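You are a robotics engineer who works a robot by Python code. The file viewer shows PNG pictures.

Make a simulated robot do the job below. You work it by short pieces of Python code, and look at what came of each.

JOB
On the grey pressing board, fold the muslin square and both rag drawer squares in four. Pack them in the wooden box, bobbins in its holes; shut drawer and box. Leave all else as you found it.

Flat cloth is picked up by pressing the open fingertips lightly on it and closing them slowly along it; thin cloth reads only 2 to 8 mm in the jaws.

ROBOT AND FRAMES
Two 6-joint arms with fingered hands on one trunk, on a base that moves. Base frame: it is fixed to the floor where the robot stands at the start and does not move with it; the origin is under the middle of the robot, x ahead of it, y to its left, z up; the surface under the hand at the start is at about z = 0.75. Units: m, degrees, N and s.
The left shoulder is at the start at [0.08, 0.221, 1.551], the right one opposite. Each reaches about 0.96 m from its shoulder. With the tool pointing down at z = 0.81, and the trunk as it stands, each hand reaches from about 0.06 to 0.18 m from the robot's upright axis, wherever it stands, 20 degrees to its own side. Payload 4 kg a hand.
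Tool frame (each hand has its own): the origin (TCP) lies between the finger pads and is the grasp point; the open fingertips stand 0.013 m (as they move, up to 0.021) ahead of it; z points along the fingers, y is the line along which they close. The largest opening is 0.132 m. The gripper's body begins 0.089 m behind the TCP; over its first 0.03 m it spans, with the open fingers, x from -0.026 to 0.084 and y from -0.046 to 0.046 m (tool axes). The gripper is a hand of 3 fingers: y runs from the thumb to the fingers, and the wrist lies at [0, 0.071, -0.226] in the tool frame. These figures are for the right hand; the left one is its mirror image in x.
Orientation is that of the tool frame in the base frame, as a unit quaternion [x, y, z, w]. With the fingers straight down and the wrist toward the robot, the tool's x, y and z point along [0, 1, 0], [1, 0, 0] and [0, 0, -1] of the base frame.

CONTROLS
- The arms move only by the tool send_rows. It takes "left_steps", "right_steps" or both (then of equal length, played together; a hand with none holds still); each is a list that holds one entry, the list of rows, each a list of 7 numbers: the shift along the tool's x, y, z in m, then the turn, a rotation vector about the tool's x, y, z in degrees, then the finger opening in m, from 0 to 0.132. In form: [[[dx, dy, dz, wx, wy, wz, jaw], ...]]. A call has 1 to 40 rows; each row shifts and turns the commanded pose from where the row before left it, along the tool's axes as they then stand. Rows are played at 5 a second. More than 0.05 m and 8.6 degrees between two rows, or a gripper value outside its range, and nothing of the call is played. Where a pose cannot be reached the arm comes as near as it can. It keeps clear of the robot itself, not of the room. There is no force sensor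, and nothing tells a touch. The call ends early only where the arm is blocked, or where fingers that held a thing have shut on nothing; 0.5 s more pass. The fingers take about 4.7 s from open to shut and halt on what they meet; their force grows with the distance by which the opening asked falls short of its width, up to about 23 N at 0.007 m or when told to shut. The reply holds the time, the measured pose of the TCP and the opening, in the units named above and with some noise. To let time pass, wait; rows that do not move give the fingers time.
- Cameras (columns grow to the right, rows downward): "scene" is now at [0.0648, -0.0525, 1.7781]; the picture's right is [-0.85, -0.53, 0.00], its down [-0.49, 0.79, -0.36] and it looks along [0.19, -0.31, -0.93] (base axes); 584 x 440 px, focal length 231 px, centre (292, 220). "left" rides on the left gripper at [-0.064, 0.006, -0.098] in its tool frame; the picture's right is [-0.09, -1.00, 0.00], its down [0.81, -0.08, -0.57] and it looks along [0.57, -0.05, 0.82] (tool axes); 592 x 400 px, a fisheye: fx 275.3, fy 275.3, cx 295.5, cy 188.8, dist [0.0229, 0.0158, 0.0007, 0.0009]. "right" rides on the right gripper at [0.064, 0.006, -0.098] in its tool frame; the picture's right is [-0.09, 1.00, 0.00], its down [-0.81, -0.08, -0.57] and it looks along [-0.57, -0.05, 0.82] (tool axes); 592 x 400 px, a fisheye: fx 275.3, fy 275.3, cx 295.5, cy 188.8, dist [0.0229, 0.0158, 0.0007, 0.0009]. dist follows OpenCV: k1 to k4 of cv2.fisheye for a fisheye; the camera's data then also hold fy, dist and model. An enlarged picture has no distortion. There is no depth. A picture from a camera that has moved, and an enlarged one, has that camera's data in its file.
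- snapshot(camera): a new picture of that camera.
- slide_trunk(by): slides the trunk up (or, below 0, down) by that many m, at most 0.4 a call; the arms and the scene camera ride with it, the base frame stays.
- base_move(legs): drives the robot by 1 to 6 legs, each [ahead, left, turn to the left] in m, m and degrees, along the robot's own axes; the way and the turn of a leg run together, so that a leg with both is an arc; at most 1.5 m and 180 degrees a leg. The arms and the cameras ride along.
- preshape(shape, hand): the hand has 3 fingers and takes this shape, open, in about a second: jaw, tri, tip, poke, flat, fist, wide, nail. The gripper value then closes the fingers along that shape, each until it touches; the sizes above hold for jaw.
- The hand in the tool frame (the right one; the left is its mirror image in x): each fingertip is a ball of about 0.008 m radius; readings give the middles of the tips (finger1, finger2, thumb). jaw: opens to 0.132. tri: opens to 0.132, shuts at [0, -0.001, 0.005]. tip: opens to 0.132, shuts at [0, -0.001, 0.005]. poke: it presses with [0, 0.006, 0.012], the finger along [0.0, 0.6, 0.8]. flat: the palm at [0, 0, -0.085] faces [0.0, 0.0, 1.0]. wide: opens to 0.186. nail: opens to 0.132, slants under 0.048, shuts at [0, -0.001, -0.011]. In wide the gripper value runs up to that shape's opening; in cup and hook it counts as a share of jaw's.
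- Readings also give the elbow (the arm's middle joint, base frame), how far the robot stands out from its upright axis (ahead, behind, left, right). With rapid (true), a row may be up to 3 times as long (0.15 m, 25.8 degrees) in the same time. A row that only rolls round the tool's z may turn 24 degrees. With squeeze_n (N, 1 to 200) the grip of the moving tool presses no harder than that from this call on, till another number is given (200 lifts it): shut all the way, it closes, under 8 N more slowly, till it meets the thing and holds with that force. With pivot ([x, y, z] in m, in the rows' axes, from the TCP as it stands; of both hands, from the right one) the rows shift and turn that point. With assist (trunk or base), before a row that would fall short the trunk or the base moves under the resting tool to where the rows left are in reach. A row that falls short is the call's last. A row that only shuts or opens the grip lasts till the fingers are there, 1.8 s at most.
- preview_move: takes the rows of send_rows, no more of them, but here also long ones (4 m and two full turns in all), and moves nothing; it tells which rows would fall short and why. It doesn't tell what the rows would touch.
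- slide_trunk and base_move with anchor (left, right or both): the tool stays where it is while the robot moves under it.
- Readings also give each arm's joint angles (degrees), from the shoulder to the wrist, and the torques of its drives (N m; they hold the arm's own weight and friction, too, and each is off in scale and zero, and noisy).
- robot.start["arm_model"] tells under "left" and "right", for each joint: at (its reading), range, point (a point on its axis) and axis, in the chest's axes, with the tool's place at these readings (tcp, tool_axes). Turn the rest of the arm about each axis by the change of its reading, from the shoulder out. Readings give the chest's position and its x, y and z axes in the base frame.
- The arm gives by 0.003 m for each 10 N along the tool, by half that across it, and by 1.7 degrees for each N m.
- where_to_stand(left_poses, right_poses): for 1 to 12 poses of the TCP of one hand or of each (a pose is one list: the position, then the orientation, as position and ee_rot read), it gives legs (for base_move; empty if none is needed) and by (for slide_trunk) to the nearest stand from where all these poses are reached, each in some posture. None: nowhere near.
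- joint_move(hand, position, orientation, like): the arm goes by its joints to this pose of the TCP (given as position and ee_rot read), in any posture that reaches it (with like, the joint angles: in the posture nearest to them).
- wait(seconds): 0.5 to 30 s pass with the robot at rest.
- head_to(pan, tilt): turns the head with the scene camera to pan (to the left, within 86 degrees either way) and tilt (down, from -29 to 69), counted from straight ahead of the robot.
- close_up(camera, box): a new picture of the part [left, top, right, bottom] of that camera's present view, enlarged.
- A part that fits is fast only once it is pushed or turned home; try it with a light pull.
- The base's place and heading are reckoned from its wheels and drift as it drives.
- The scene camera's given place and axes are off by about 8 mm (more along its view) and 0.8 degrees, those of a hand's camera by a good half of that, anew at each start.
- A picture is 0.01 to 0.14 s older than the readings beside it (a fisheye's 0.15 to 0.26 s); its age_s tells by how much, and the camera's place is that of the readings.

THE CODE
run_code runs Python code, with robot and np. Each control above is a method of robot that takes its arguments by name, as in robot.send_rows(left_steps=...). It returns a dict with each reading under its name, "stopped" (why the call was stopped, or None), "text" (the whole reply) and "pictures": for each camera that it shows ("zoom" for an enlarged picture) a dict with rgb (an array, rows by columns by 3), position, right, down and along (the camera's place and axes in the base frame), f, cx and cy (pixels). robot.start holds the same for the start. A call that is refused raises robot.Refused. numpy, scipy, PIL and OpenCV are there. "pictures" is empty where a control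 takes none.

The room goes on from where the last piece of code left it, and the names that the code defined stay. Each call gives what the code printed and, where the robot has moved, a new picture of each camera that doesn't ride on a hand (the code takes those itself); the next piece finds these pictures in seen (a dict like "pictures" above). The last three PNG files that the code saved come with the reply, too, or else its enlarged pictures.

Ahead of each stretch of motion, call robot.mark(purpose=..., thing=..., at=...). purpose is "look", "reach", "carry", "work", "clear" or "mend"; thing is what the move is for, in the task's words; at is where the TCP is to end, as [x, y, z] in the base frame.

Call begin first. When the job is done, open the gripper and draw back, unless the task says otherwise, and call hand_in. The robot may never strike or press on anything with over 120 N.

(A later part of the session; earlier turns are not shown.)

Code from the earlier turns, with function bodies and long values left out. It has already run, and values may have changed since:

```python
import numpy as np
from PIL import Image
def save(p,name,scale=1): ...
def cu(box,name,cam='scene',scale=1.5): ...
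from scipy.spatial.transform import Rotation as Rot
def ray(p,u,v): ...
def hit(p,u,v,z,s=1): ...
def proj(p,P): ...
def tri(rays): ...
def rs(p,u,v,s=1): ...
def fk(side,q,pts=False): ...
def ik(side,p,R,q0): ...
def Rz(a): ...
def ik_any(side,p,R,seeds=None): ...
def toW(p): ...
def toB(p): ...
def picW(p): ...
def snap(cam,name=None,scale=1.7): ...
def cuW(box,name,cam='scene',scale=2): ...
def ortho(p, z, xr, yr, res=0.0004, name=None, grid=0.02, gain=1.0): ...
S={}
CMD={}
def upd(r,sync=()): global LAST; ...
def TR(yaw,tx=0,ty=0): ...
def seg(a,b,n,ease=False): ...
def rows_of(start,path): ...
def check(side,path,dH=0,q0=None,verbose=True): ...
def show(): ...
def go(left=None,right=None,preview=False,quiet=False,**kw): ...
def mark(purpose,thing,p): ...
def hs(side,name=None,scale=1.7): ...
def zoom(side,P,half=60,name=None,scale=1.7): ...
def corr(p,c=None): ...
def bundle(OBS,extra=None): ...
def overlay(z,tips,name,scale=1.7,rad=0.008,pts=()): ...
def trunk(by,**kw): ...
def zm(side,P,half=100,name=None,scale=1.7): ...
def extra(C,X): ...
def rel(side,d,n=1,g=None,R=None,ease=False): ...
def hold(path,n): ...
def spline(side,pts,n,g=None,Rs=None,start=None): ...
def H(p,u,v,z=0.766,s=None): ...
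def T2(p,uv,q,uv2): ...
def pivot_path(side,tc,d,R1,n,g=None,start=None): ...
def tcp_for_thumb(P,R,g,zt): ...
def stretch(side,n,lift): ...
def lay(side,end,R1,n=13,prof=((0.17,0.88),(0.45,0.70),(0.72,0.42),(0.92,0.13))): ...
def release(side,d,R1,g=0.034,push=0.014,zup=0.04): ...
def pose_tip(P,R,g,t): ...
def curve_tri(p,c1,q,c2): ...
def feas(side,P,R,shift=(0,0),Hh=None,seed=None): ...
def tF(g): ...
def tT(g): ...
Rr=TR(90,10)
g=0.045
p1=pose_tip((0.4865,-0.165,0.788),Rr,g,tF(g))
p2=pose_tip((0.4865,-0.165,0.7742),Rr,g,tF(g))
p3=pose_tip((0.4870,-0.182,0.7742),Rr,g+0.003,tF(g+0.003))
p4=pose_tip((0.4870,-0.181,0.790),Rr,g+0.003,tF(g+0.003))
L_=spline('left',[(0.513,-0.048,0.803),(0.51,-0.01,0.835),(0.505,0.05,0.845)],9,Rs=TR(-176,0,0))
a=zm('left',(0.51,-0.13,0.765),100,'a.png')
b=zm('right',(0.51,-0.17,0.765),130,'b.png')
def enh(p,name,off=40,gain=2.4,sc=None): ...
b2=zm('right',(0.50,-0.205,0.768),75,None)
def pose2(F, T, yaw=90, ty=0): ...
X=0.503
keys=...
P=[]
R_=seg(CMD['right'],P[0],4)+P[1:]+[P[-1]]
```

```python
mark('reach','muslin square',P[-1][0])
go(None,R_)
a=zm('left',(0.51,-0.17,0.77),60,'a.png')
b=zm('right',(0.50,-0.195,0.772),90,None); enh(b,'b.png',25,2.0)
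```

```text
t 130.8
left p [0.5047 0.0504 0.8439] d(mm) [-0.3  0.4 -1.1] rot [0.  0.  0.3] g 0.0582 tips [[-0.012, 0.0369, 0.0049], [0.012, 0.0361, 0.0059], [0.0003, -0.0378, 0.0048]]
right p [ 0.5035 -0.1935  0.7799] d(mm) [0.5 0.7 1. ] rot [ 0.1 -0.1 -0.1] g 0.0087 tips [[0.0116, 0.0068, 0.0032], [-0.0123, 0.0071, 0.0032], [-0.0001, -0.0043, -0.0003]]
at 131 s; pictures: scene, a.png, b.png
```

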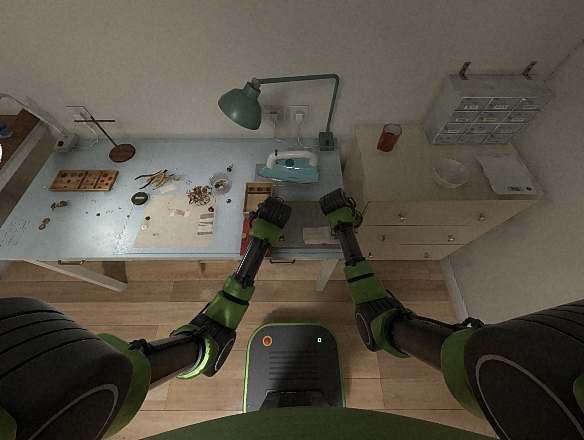

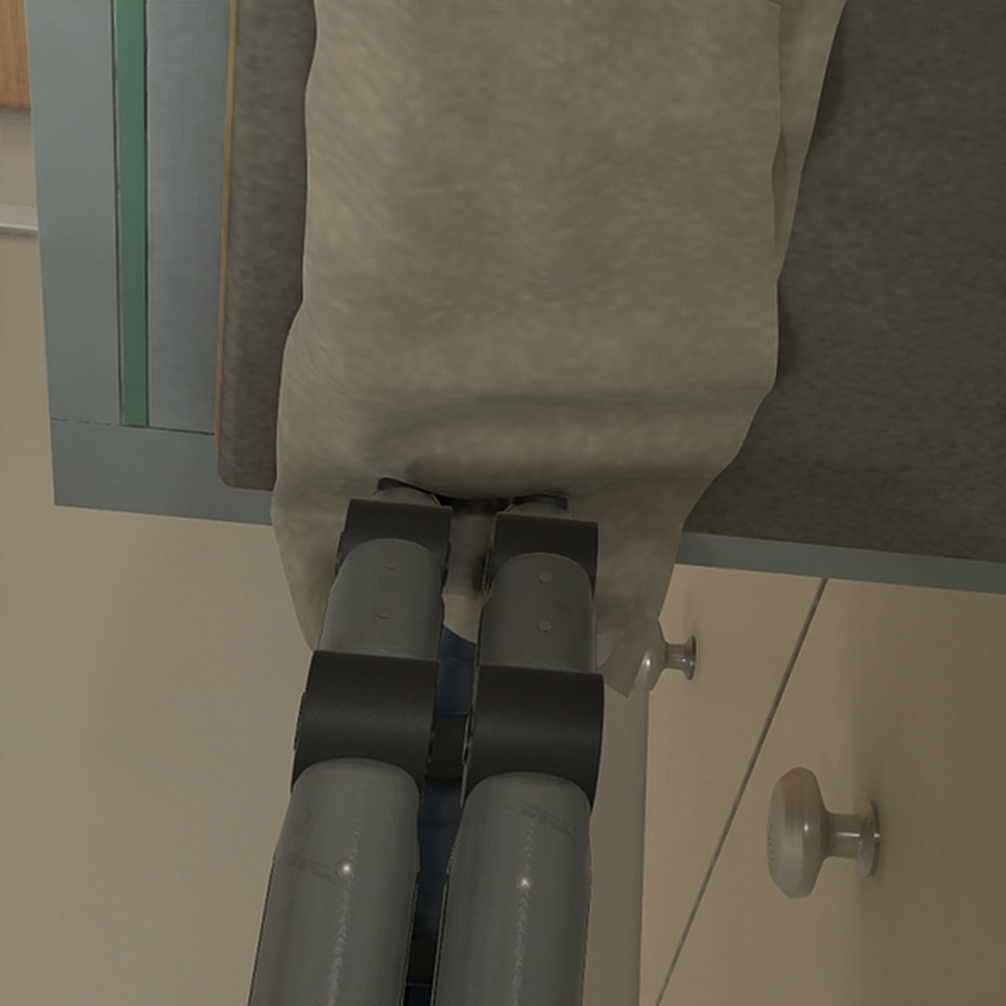

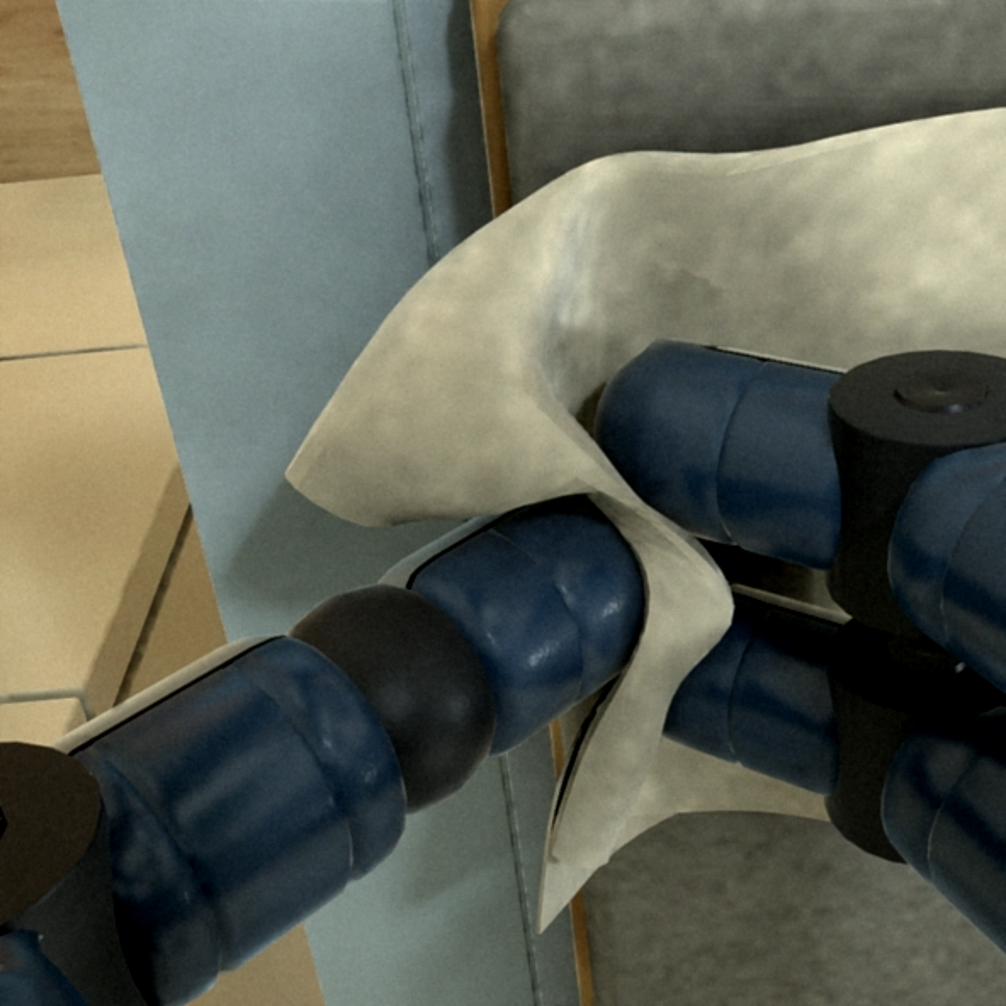

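```python
R_=spline('right',[(0.504,-0.178,0.801),(0.505,-0.150,0.829),(0.506,-0.118,0.848),(0.507,-0.092,0.840),(0.507,-0.078,0.818)],12,Rs=TR(90,-10,-6))
L_=rel('left',(0,0.15,0.01),9,ease=True)
_=check('right',R_);_=check('left',L_)
mark('work','muslin square',R_[-1][0])
go(L_,R_)
a=zm('left',(0.51,-0.10,0.78),55,'a.png')
b=zm('right',(0.51,-0.09,0.775),130,None); enh(b,'b.png',25,2.0)
s=zoom('scene',(0.52,-0.10,0.77),30,'s.png',2)
```

```text
right ik err 0.0046 min [ -32.    8.    0.   82.  -49. -115.  -83.] max [ -14.   15.    0.   93.  -39. -104.  -69.] end [ -32.   15.    0.   82.  -49. -115.  -69.]
left ik err 0.0006 min [ -25.   -3.    0.  105.  -19.  -72. -172.] max [  -4.    2.    0.  112.   -6.  -70. -151.] end [  -4.   -3.    0.  112.   -6.  -70. -172.]
t 133.7
left p [0.5041 0.2006 0.8537] d(mm) [-0.9  0.6 -1.3] rot [ 0.  -0.2  0.3] g 0.0582 tips [[-0.012, 0.0369, 0.0049], [0.012, 0.0361, 0.0059], [0.0003, -0.0378, 0.0048]]
right p [ 0.507 -0.117  0.848] d(mm) [  0. -39.  30.] rot [4.2 1.8 0.6] g 0.0087 tips [[0.0116, 0.0068, 0.0032], [-0.0123, 0.0071, 0.0032], [-0.0001, -0.0043, -0.0003]]
at 134 s; pictures: scene, a.png, b.png, s.png
```

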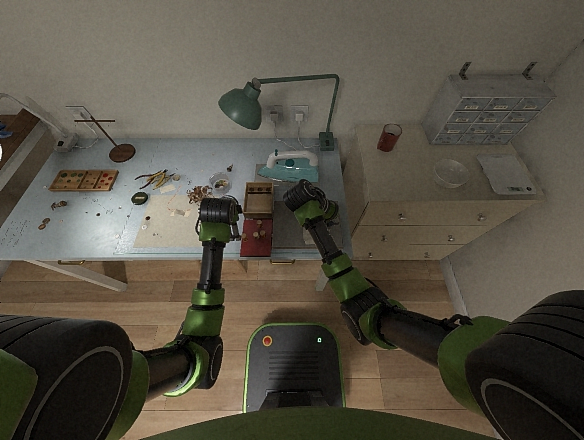

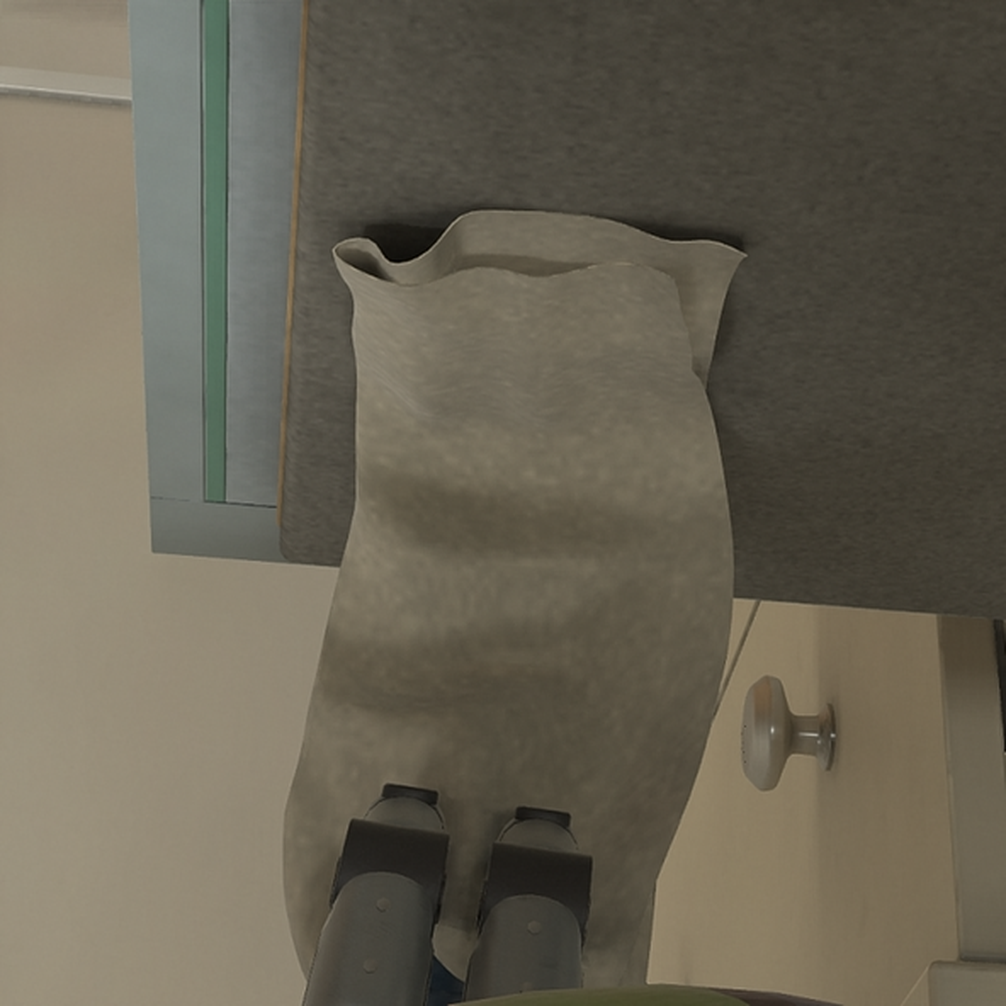

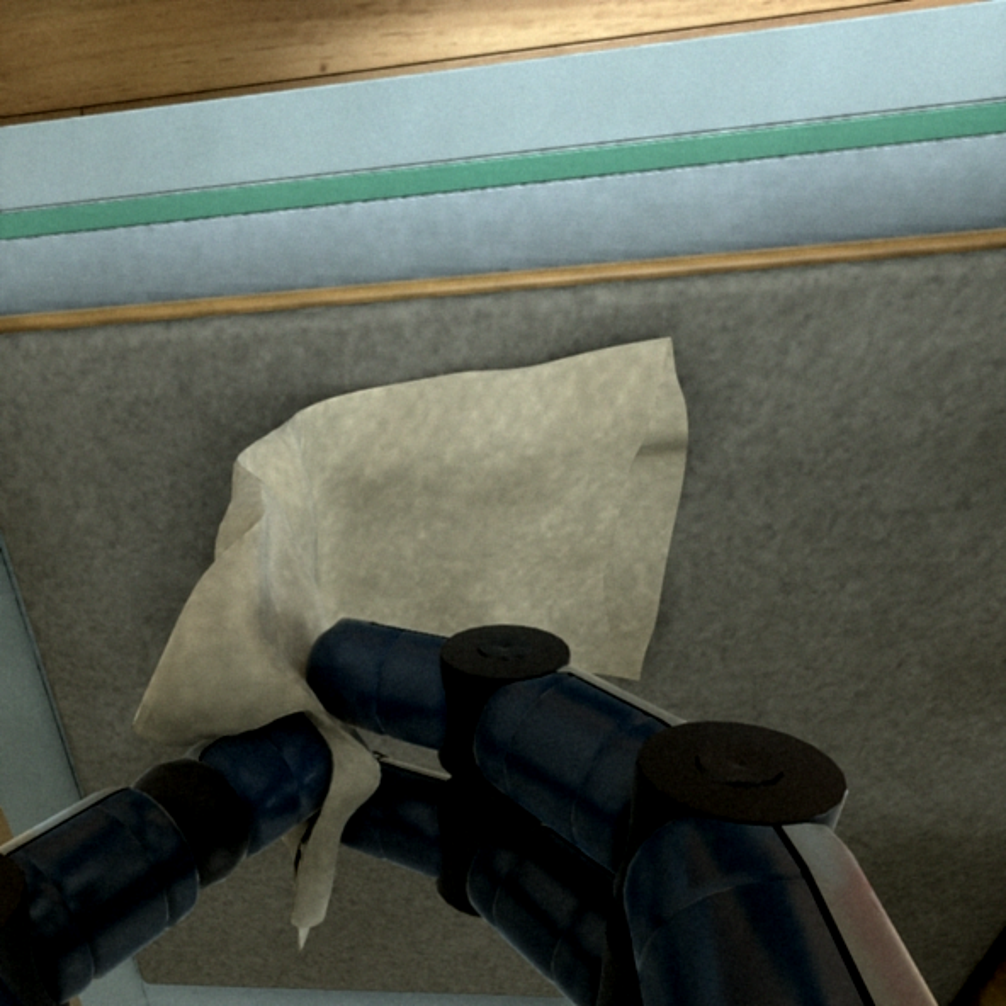

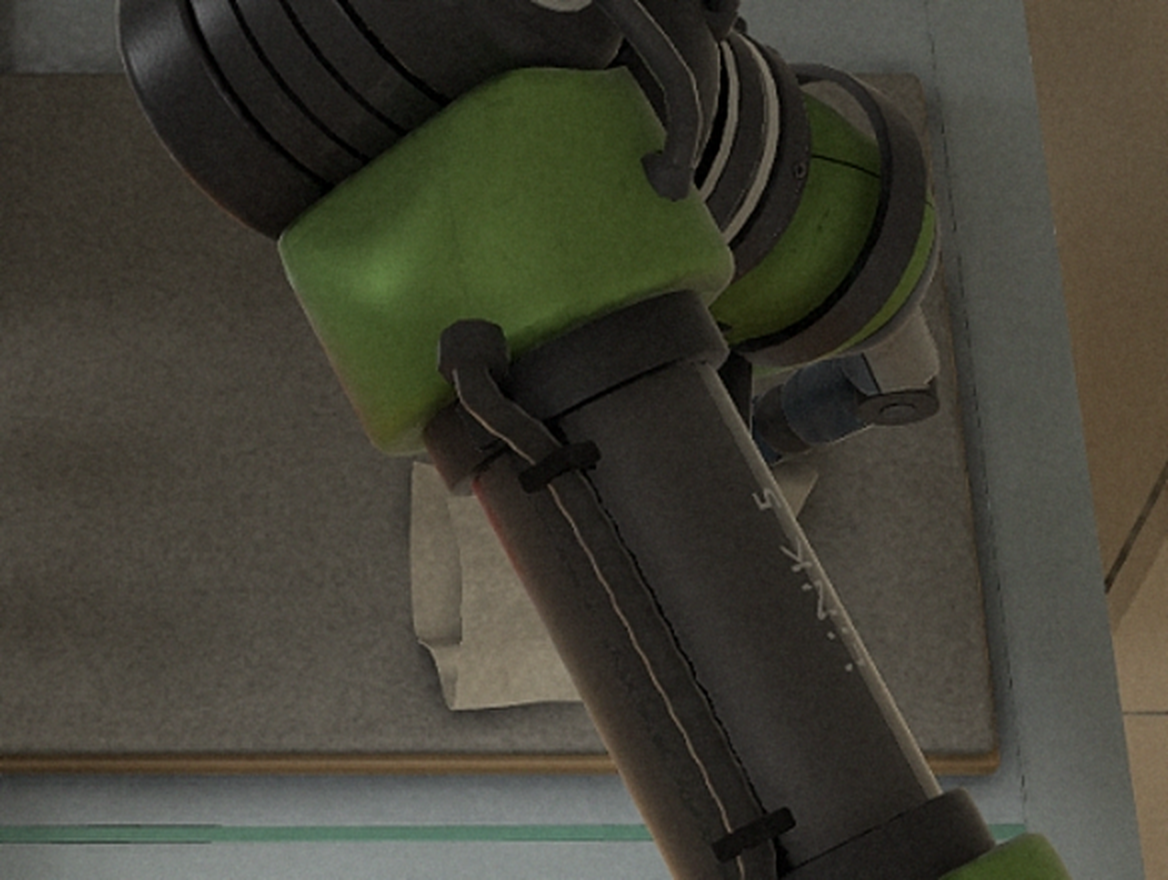

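```python
for i,p in enumerate(R_): print(i+1,np.round(p[0],4),np.round(np.degrees(Rot.from_matrix(S['right']['R']@p[1].T).as_rotvec()),1))
print(S['right']['q'],S['chest'])
for n,uv in[('LL',(640,680)),('SL',(670,338)),('Lmid',(687,430))]: print(n,H(b,*uv,0.767))
```

```text
1 [ 0.5035 -0.1867  0.7897] [-7.1 -3.8 -0. ]
2 [ 0.504  -0.1787  0.8001] [-6.1 -3.3  0. ]
3 [ 0.5044 -0.1702  0.8098] [-5.  -2.8  0.1]
4 [ 0.5047 -0.1609  0.819 ] [-4.  -2.3  0.1]
5 [ 0.505  -0.1511  0.828 ] [-3.  -1.8  0.2]
6 [ 0.5053 -0.1407  0.837 ] [-1.9 -1.3  0.3]
7 [ 0.5056 -0.1296  0.8444] [-0.9 -0.8  0.3]
8 [ 0.506  -0.1172  0.8481] [ 0.1 -0.2  0.4]
9 [ 0.5066 -0.1039  0.8465] [1.1 0.3 0.4]
10 [ 0.507  -0.0921  0.8401] [2.2 0.8 0.5]
11 [ 0.5071 -0.0839  0.83  ] [3.2 1.3 0.5]
12 [ 0.507 -0.078  0.818] [4.2 1.8 0.6]
[ -26.3   11.4    0.    92.6  -47.5 -115.3  -78.9] [ 0.0058 -0.0032  1.3804]
LL [ 0.544 -0.046  0.767]
SL [ 0.4691 -0.053   0.767 ]
Lmid [ 0.4859 -0.0467  0.767 ]
at 134 s; pictures: none, as the robot has not moved
```

```python
print(LAST['text'][:2500]); print({k:v for k,v in LAST.items() if k not in('text','pictures') and ('short' in k or 'row' in k)}); print(list(LAST.keys()))
```

```text
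t: 133.7
left_position: [0.5043, -0.205, 0.8537]
left_ee_rot: [-0.676, 0.737, -0.001, 0.001]
left_grip_width: 0.0582
left_shape: jaw
left_fingertips: [[-0.012, 0.0369, 0.0049], [0.012, 0.0361, 0.0059], [0.0003, -0.0378, 0.0048]]
left_joint angles: [-3.7, -3.7, 0.0, 112.9, -5.5, -69.3, -172.0]
left_joint torques: [-0.28, 8.34, 0.01, 4.82, -0.21, 0.39, -0.01]
left_elbow: [0.104, -0.124, 1.004]
right_position: [0.4564, -0.519, 0.848]
right_ee_rot: [0.08, 0.995, -0.053, 0.033]
right_grip_width: 0.0087
right_shape: jaw
right_fingertips: [[0.0116, 0.0068, 0.0032], [-0.0123, 0.0071, 0.0032], [-0.0001, -0.0043, -0.0003]]
right_joint angles: [-26.3, 11.4, 0.0, 92.6, -47.5, -115.3, -78.9]
right_joint torques: [0.88, 11.28, 0.08, 7.59, -0.63, -0.06, -0.07]
right_elbow: [0.127, -0.525, 1.02]
right hand out of reach, approached as far as the arm can: row 9 (row 9: joint 5 at its end (1 is at the shoulder); short by 0.014 m and 1.0 degrees)
left joints allow a turn about the tool's z of: [0.0, -90.0]
right joints allow a turn about the tool's z of: [0.0, -100.0]
trunk travel left (down, up): [-0.633, 0.207]
robot x, y, heading: [-0.0255, -0.3229, -9.2]
stands out: [0.57, 0.29, 0.3, 0.32]
chest position: [-0.0202, -0.3265, 1.3804]
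chest axes: [[0.9872, -0.1595, -0.002], [0.1595, 0.9872, -0.0004], [0.002, 0.0001, 1.0]]
head pan, tilt: [0.0, 62.1]
{}
['stopped', 'text', 't', 'left_position', 'left_ee_rot', 'left_grip_width', 'left_shape', 'left_fingertips', 'left_joint angles', 'left_joint torques', 'left_elbow', 'right_position', 'right_ee_rot', 'right_grip_width', 'right_shape', 'right_fingertips', 'right_joint angles', 'right_joint torques', 'right_elbow', 'right hand out of reach, approached as far as the arm can', "left joints allow a turn about the tool's z of", "right joints allow a turn about the tool's z of", 'trunk travel left (down, up)', 'robot x, y, heading', 'stands out', 'chest position', 'chest axes', 'head pan, tilt', 'pictures']
at 134 s; pictures: none, as the robot has not moved
```

```python
_go=go
def go(left=None,right=None,preview=False,quiet=False,force=False,**kw):
    if not preview and not force:
        for s,p in(('left',left),('right',right)):
            if p:
                e,Q=check(s,p,verbose=False)
                if e>0.0012: check(s,p); raise RuntimeError('path not reachable: %s %.4f'%(s,e))
    r=_go(left,right,preview,quiet,**kw)
    if not preview:
        bad=[k for k in r if 'out of reach' in k]
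        if bad: print('SHORT',[(k,r[k]) for k in bad])
    return r
CMD['right']=[R_[7][0].copy(),R_[7][1],0.0]
for P_,tx in[((0.506,-0.104,0.8465),-7),((0.506,-0.092,0.839),-8),((0.506,-0.078,0.818),-10),((0.506,-0.070,0.80),-13),((0.506,-0.066,0.787),-15)]:
    out=[]
    for ty in(0,-3,-6,-9,-12):
        e,Q=check('right',[(np.array(P_),TR(90,tx,ty),0)],verbose=False); out.append((ty,round(e,4),round(Q[0][5],1)))
    print(P_,out)
```

```text
(0.506, -0.104, 0.8465) [(0, np.float64(0.0112), np.float64(-115.0)), (-3, np.float64(0.0064), np.float64(-115.0)), (-6, np.float64(0.0017), np.float64(-115.0)), (-9, np.float64(0.0), np.float64(-114.1)), (-12, np.float64(0.0), np.float64(-112.8))]
(0.506, -0.092, 0.839) [(0, np.float64(0.0116), np.float64(-115.0)), (-3, np.float64(0.0071), np.float64(-115.0)), (-6, np.float64(0.0026), np.float64(-115.0)), (-9, np.float64(0.0), np.float64(-114.5)), (-12, np.float64(0.0), np.float64(-113.2))]
(0.506, -0.078, 0.818) [(0, np.float64(0.0073), np.float64(-115.0)), (-3, np.float64(0.0035), np.float64(-115.0)), (-6, np.float64(0.0), np.float64(-114.9)), (-9, np.float64(0.0), np.float64(-113.8)), (-12, np.float64(0.0), np.float64(-112.7))]
(0.506, -0.07, 0.8) [(0, np.float64(0.0036), np.float64(-115.0)), (-3, np.float64(0.0006), np.float64(-115.0)), (-6, np.float64(0.0), np.float64(-114.3)), (-9, np.float64(0.0), np.float64(-113.5)), (-12, np.float64(0.0), np.float64(-112.6))]
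(0.506, -0.066, 0.787) [(0, np.float64(0.0001), np.float64(-115.0)), (-3, np.float64(0.0), np.float64(-114.4)), (-6, np.float64(0.0), np.float64(-113.8)), (-9, np.float64(0.0), np.float64(-113.1)), (-12, np.float64(0.0), np.float64(-112.3))]
at 134 s; pictures: none, as the robot has not moved
```

```python
k=[((0.506,-0.104,0.845),-7,-10),((0.506,-0.093,0.838),-8,-10),((0.506,-0.085,0.829),-9,-9.5),((0.506,-0.079,0.818),-10,-8),((0.506,-0.074,0.807),-12,-6.5)]
R_=[(np.array(p),TR(90,tx,ty),0.0) for p,tx,ty in k]
go(None,R_)
a=zm('left',(0.51,-0.08,0.78),50,'a.png')
b=zm('right',(0.51,-0.08,0.775),130,None); enh(b,'b.png',25,2.0)
```

```text
t 135.2
left p [0.5043 0.2007 0.8537] d(mm) [-0.7  0.7 -1.3] rot [ 0.  -0.2  0.3] g 0.0582 tips [[-0.012, 0.0369, 0.0049], [0.012, 0.0361, 0.0059], [0.0003, -0.0378, 0.0048]]
right p [ 0.5073 -0.0734  0.8066] d(mm) [ 1.3  0.6 -0.4] rot [ 0.3 -0.3  0.5] g 0.0087 tips [[0.0116, 0.0068, 0.0032], [-0.0123, 0.0071, 0.0032], [-0.0001, -0.0043, -0.0003]]
at 135 s; pictures: scene, a.png, b.png
```

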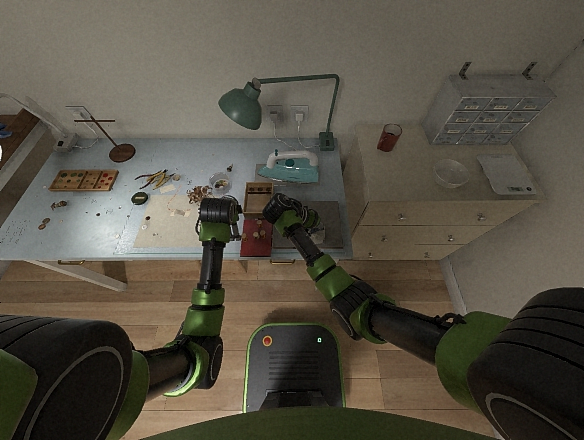

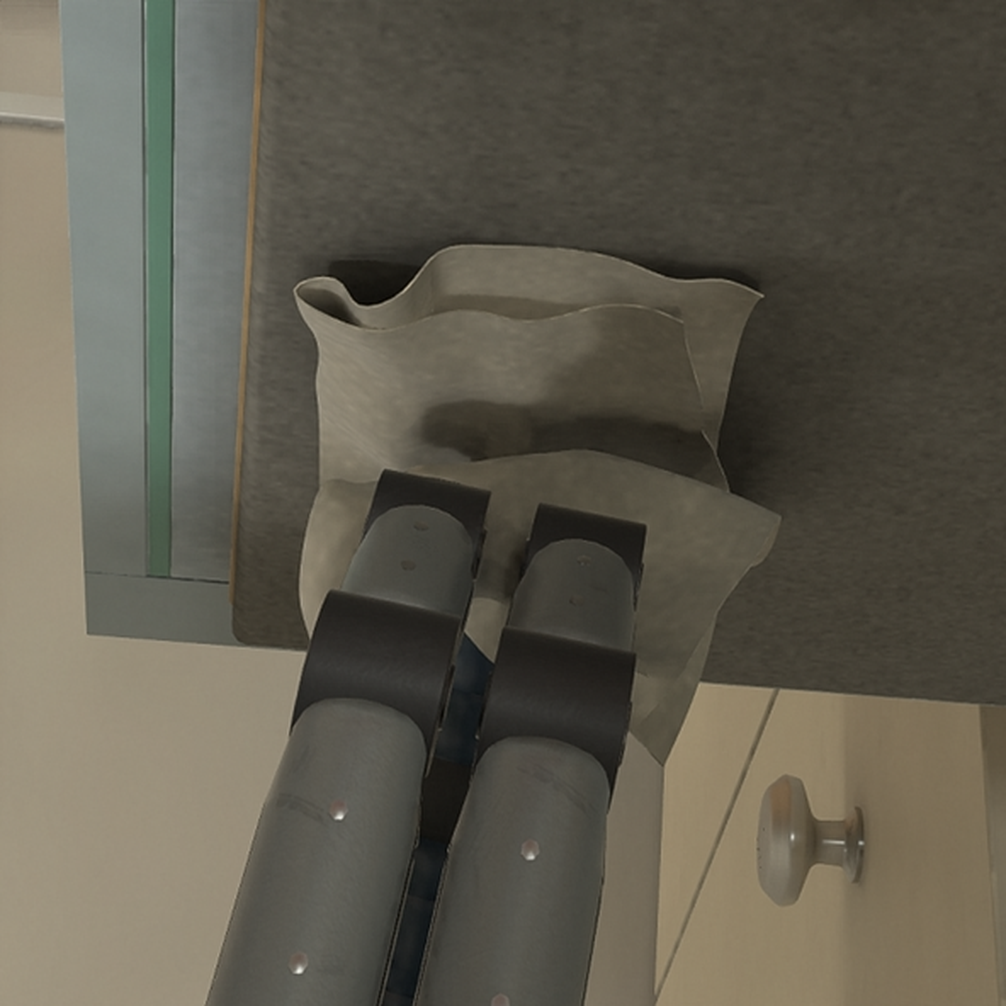

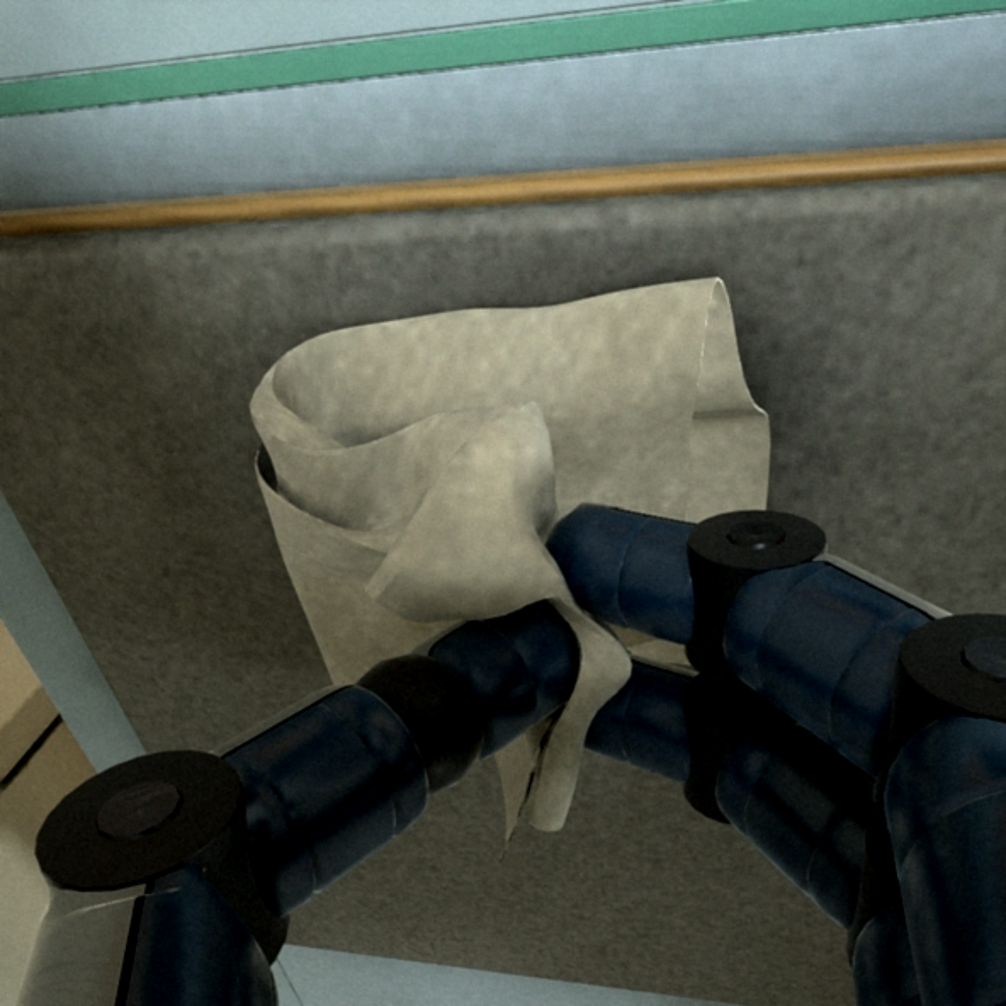

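```python
for n,uv,z in[('fold',(252,410),0.772),('fold2',(256,465),0.770),('fold3',(330,680),0.770),('SL',(718,279),0.770),('Lmid',(768,440),0.768),('bulge',(535,403),0.795),('SR',(366,592),0.812)]: print(n,H(b,*uv,z))
print('LR',T2(a,(662,768),b,(505,855)))
print('SL',T2(a,(294,290),b,(718,279)))
print('LL',H(a,763,294,0.768),'UL',H(a,684,321,0.768),'farbulge',H(a,781,517,0.785),H(a,781,517,0.795))
for tx in(-20,-30,-40,-50):
    out=[]
    for ty in(0,-5,-10):
        e,Q=check('right',[(np.array((0.504,-0.05,0.787)),TR(90,tx,ty),0)],verbose=False); out.append((ty,round(float(e),4),Q[0].round(0).tolist()))
    print(tx,out)
```

```text
fold [ 0.484  -0.1284  0.772 ]
fold2 [ 0.4951 -0.1325  0.77  ]
fold3 [ 0.546  -0.1325  0.77  ]
SL [ 0.4682 -0.0532  0.77  ]
Lmid [ 0.493  -0.0448  0.768 ]
bulge [ 0.4742 -0.0747  0.795 ]
SR [ 0.4917 -0.0959  0.812 ]
LR (array([ 0.5337, -0.0809,  0.8233]), 2.1)
SL (array([ 0.4687, -0.0534,  0.772 ]), 1.0)
LL [ 0.5445 -0.0501  0.768 ] UL [ 0.5329 -0.0602  0.768 ] farbulge [ 0.5537 -0.0874  0.785 ] [ 0.5502 -0.0663  0.795 ]
-20 [(0, 0.0081, [-37.0, 25.0, 0.0, 58.0, -51.0, -115.0, -63.0]), (-5, 0.0057, [-38.0, 22.0, 0.0, 62.0, -52.0, -115.0, -60.0]), (-10, 0.0026, [-39.0, 20.0, 0.0, 65.0, -54.0, -115.0, -56.0])]
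-30 [(0, 0.0133, [-39.0, 38.0, 0.0, 29.0, -53.0, -115.0, -52.0]), (-5, 0.0167, [-40.0, 30.0, 0.0, 43.0, -57.0, -115.0, -54.0]), (-10, 0.0171, [-41.0, 26.0, 0.0, 51.0, -58.0, -115.0, -52.0])]
-40 [(0, 0.0056, [-41.0, 45.0, 0.0, 11.0, -55.0, -115.0, -43.0]), (-5, 0.0019, [-42.0, 46.0, 0.0, 9.0, -55.0, -115.0, -37.0]), (-10, 0.0, [-43.0, 48.0, 0.0, 2.0, -54.0, -113.0, -29.0])]
-50 [(0, 0.0291, [-43.0, 47.0, 0.0, 4.0, -58.0, -115.0, -40.0]), (-5, 0.0271, [-44.0, 48.0, 0.0, 2.0, -58.0, -115.0, -34.0]), (-10, 0.0257, [-44.0, 47.0, 0.0, 2.0, -57.0, -115.0, -29.0])]
at 135 s; pictures: none, as the robot has not moved
```

```python
Rr=TR(90,-14,-5)
p1=(np.array((0.505,-0.0705,0.797)),TR(90,-13,-6),0.0); p2=(np.array((0.505,-0.0675,0.789)),Rr,0.0)
Tth=p2[0]+Rr@tT(0.0); print(Tth)
R_=[p1,p2,p2]
for i,(g,tx) in enumerate([(0.012,-12),(0.018,-9),(0.024,-6),(0.030,-3),(0.036,0)]):
    R_.append(pose_tip(Tth+[0,0.0004*i,0],TR(90,tx,-5),g,tT(g)))
_=check('right',R_)
mark('work','muslin square',p2[0])
go(None,R_)
a=zm('left',(0.51,-0.08,0.78),50,'a.png')
b=zm('right',(0.51,-0.08,0.775),130,None); enh(b,'b.png',25,2.0)
```

```text
[ 0.5051 -0.0772  0.7873]
right ik err 0.0000 min [ -35.   14.    0.   71.  -50. -114.  -65.] max [ -31.   18.    0.   81.  -38. -110.  -63.] end [ -31.   14.    0.   81.  -38. -110.  -65.]
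t 137.4
left p [0.5041 0.2005 0.8538] d(mm) [-0.9  0.5 -1.2] rot [ 0.  -0.2  0.3] g 0.0582 tips [[-0.012, 0.0369, 0.0049], [0.012, 0.0361, 0.0059], [0.0003, -0.0378, 0.0048]]
right p [ 0.506  -0.0483  0.7911] d(mm) [ 1.2  0.3 -0.2] rot [ 0.4 -0.3  0.1] g 0.0353 tips [[0.0121, 0.0258, 0.0051], [-0.0125, 0.0254, 0.005], [0.0003, -0.0269, 0.0038]]
at 137 s; pictures: scene, a.png, b.png
```

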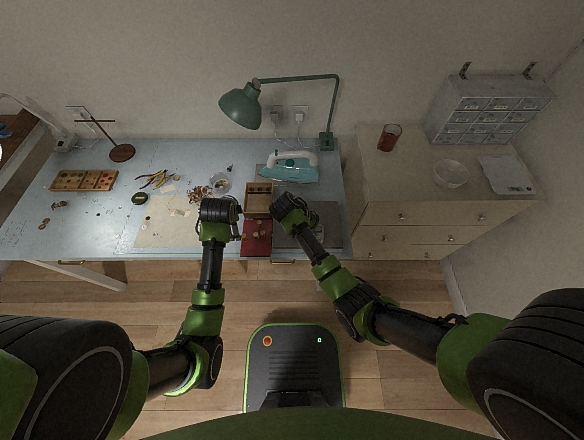

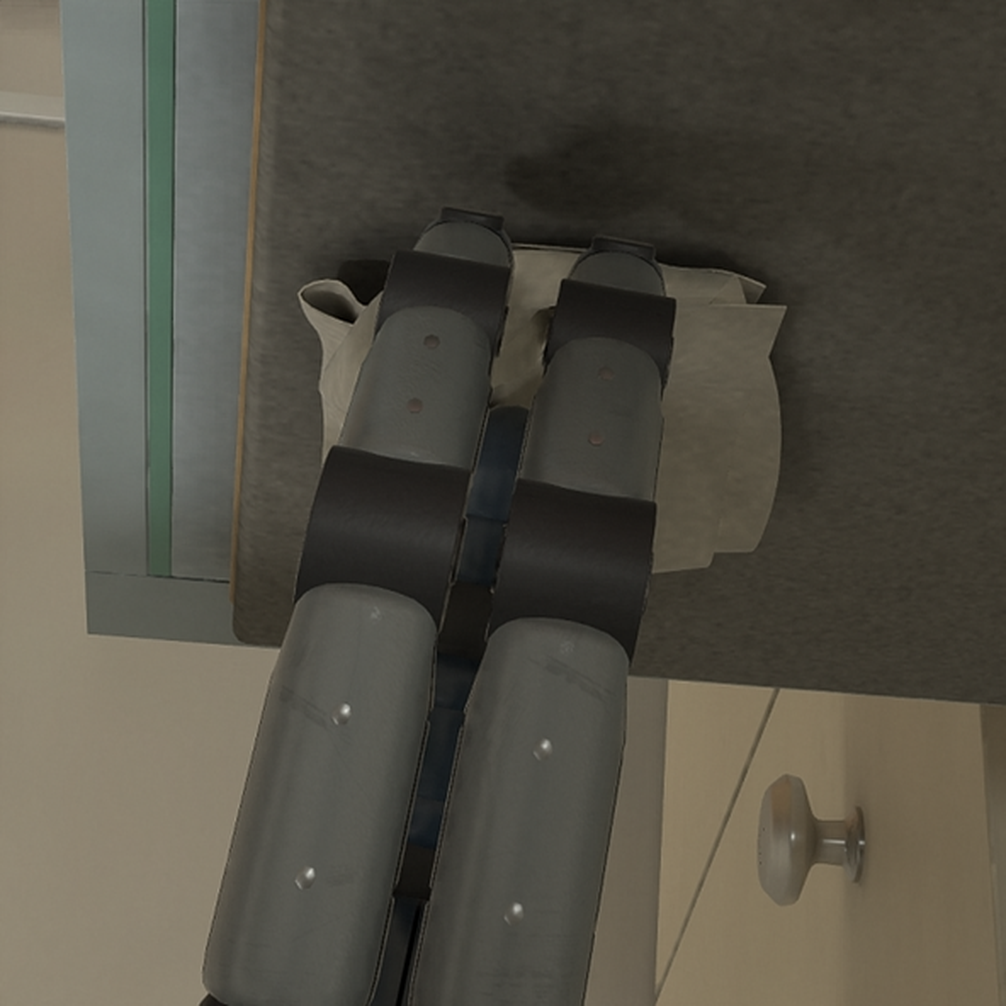

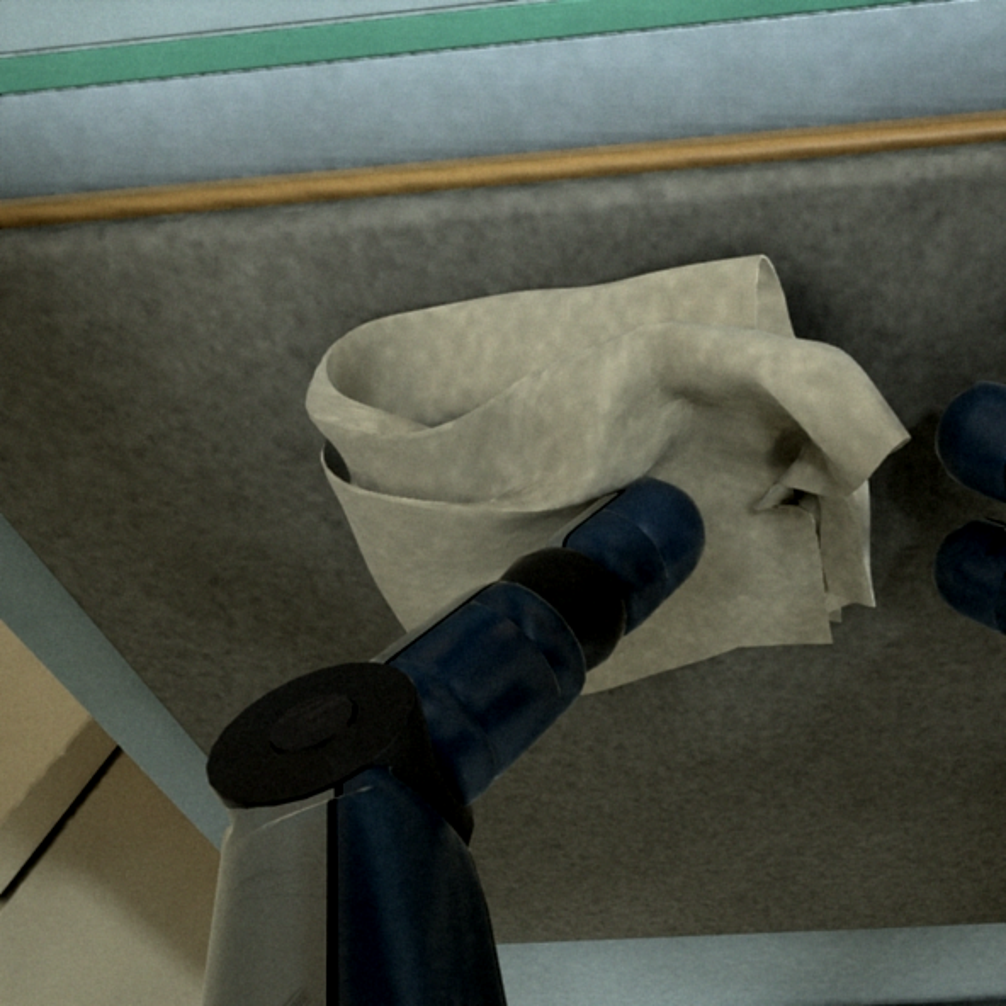

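```python
b2=zm('right',(0.50,-0.075,0.772),95,None); enh(b2,'b2.png',25,2.2)
o2=ortho(corr(b),0.770,(0.45,0.57),(-0.16,-0.01),0.00017,'o2.png',0.01,1.7)
print(corr(b)['position'])
```

```text
[ 0.4306 -0.0466  0.8864]
at 137 s; pictures: b2.png, o2.png
```

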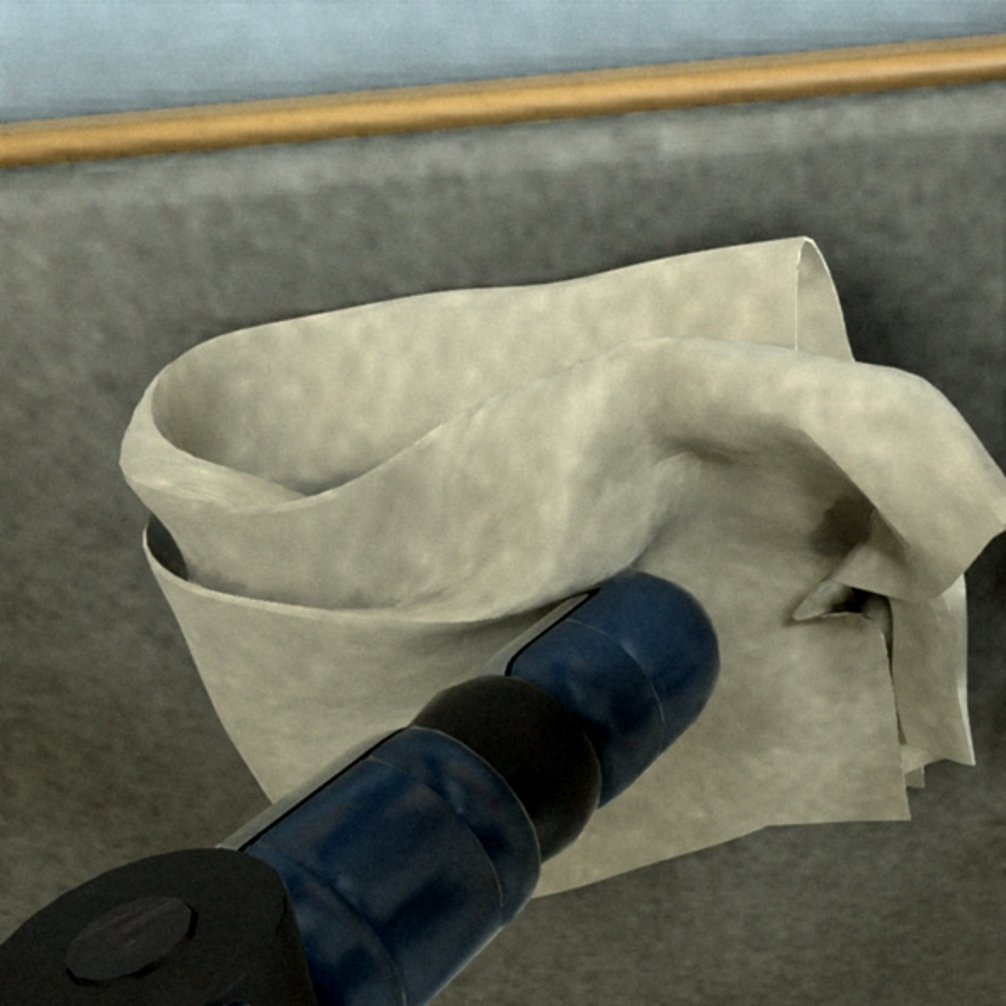

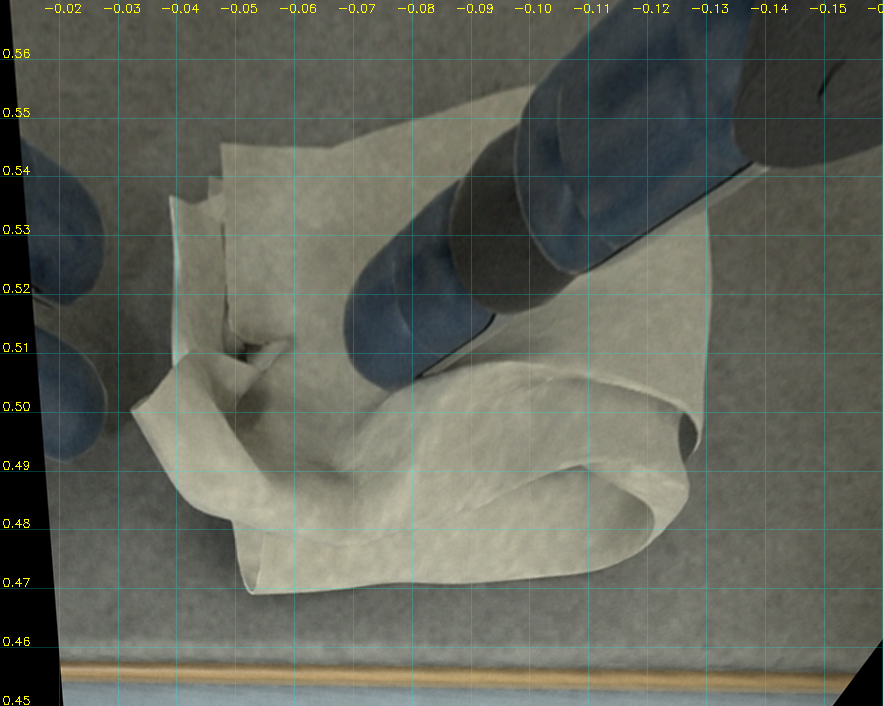

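```python
b0=b2
R_=spline('right',[(0.505,-0.053,0.806),(0.497,-0.068,0.818),(0.487,-0.084,0.818)],6,g=0.052,Rs=TR(90,0,-5))
mark('work','muslin square',(0.487,-0.084,0.783))
go(None,R_)
a=zm('left',(0.51,-0.08,0.78),45,'a.png')
b=zm('right',(0.50,-0.08,0.775),95,None); enh(b,'b.png',25,2.0)
```

```text
t 139.1
left p [0.504  0.2004 0.8539] d(mm) [-1.   0.4 -1.1] rot [ 0.  -0.2  0.3] g 0.0582 tips [[-0.012, 0.0369, 0.0049], [0.012, 0.0361, 0.0059], [0.0003, -0.0378, 0.0048]]
right p [ 0.4882 -0.0841  0.8177] d(mm) [ 1.2 -0.1 -0.3] rot [ 0.5 -0.2  0.2] g 0.0512 tips [[0.0116, 0.0338, 0.0044], [-0.0118, 0.0344, 0.0046], [-0.0001, -0.0349, 0.0034]]
at 139 s; pictures: scene, a.png, b.png
```

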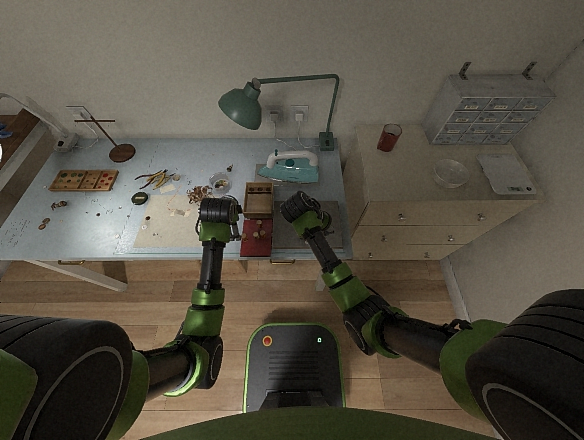

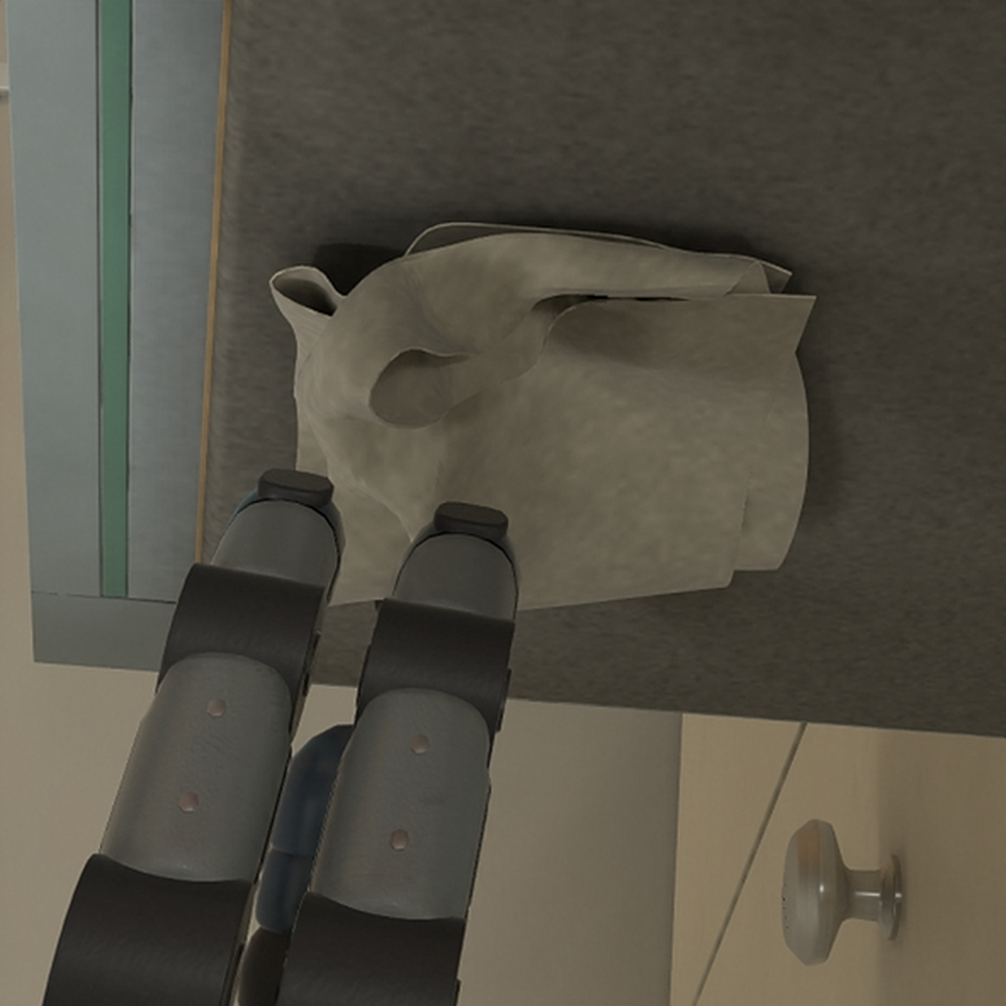

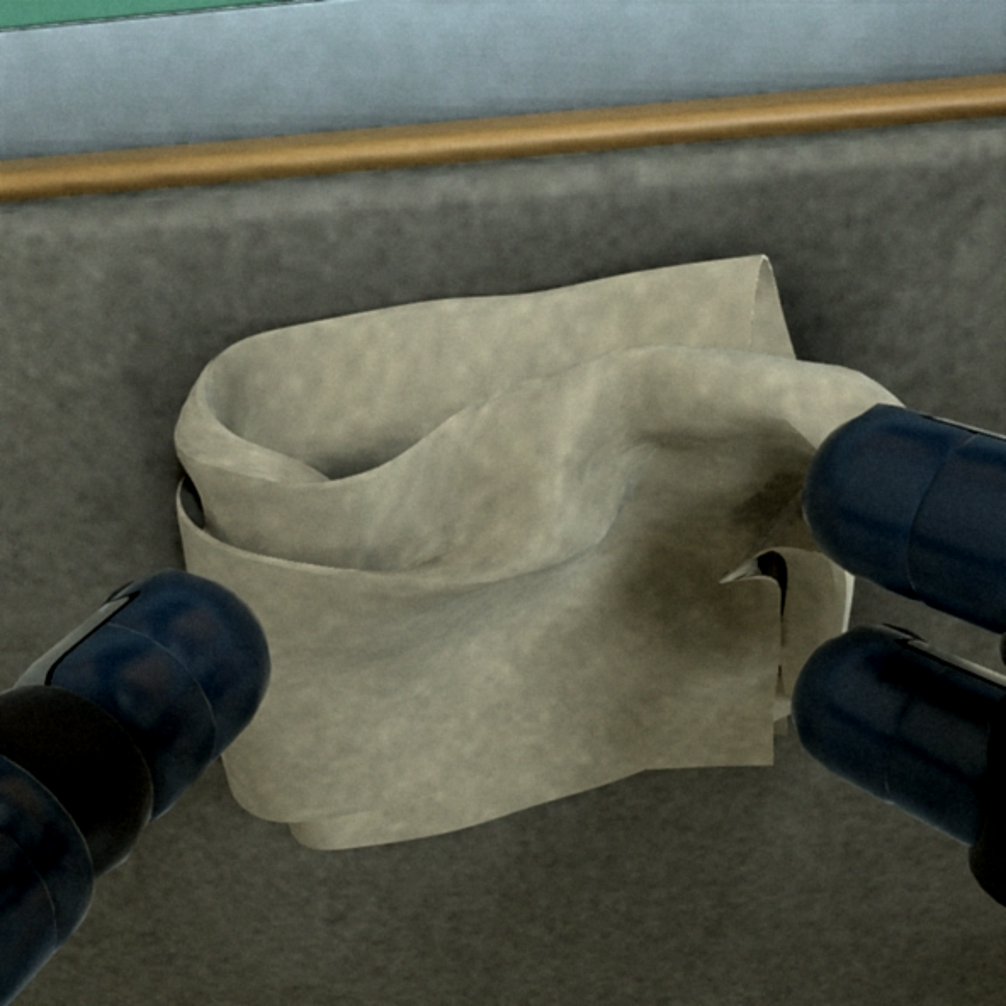

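```python
print('SR',T2(a,(385,420),b0,(1010,512)))
print('SR2',T2(a,(410,350),b0,(955,590)))
print('tuck',T2(b,(722,581),b0,(795,618)))
print('LR',T2(a,(815,297),b,(773,765)))
print('SL',T2(a,(272,278),b,(765,256)))
print('crest',T2(b,(660,346),b0,(675,338)))
print('valley',T2(b,(330,480),b0,(307,494)))
print('foldnear',T2(b,(176,440),b0,(121,462)))
print('fold2',T2(b,(180,490),b0,(146,530)))
print('far', T2(a,(780,568),b,(300,842)))
```

```text
SR (array([ 0.4872, -0.0376,  0.7972]), 2.9)
SR2 (array([ 0.4935, -0.0407,  0.7896]), 2.5)
tuck (array([ 0.5102, -0.0586,  0.7719]), 0.3)
LR (array([ 0.5473, -0.0499,  0.7691]), 1.3)
SL (array([ 0.4693, -0.0551,  0.7709]), 1.3)
crest (array([ 0.4772, -0.0664,  0.771 ]), 0.0)
valley (array([ 0.4888, -0.1065,  0.7742]), 0.1)
foldnear (array([ 0.483 , -0.1241,  0.7733]), 0.6)
fold2 (array([ 0.4907, -0.1255,  0.7725]), 1.2)
far (array([ 0.5535, -0.1226,  0.7728]), 1.9)
at 139 s; pictures: none, as the robot has not moved
```

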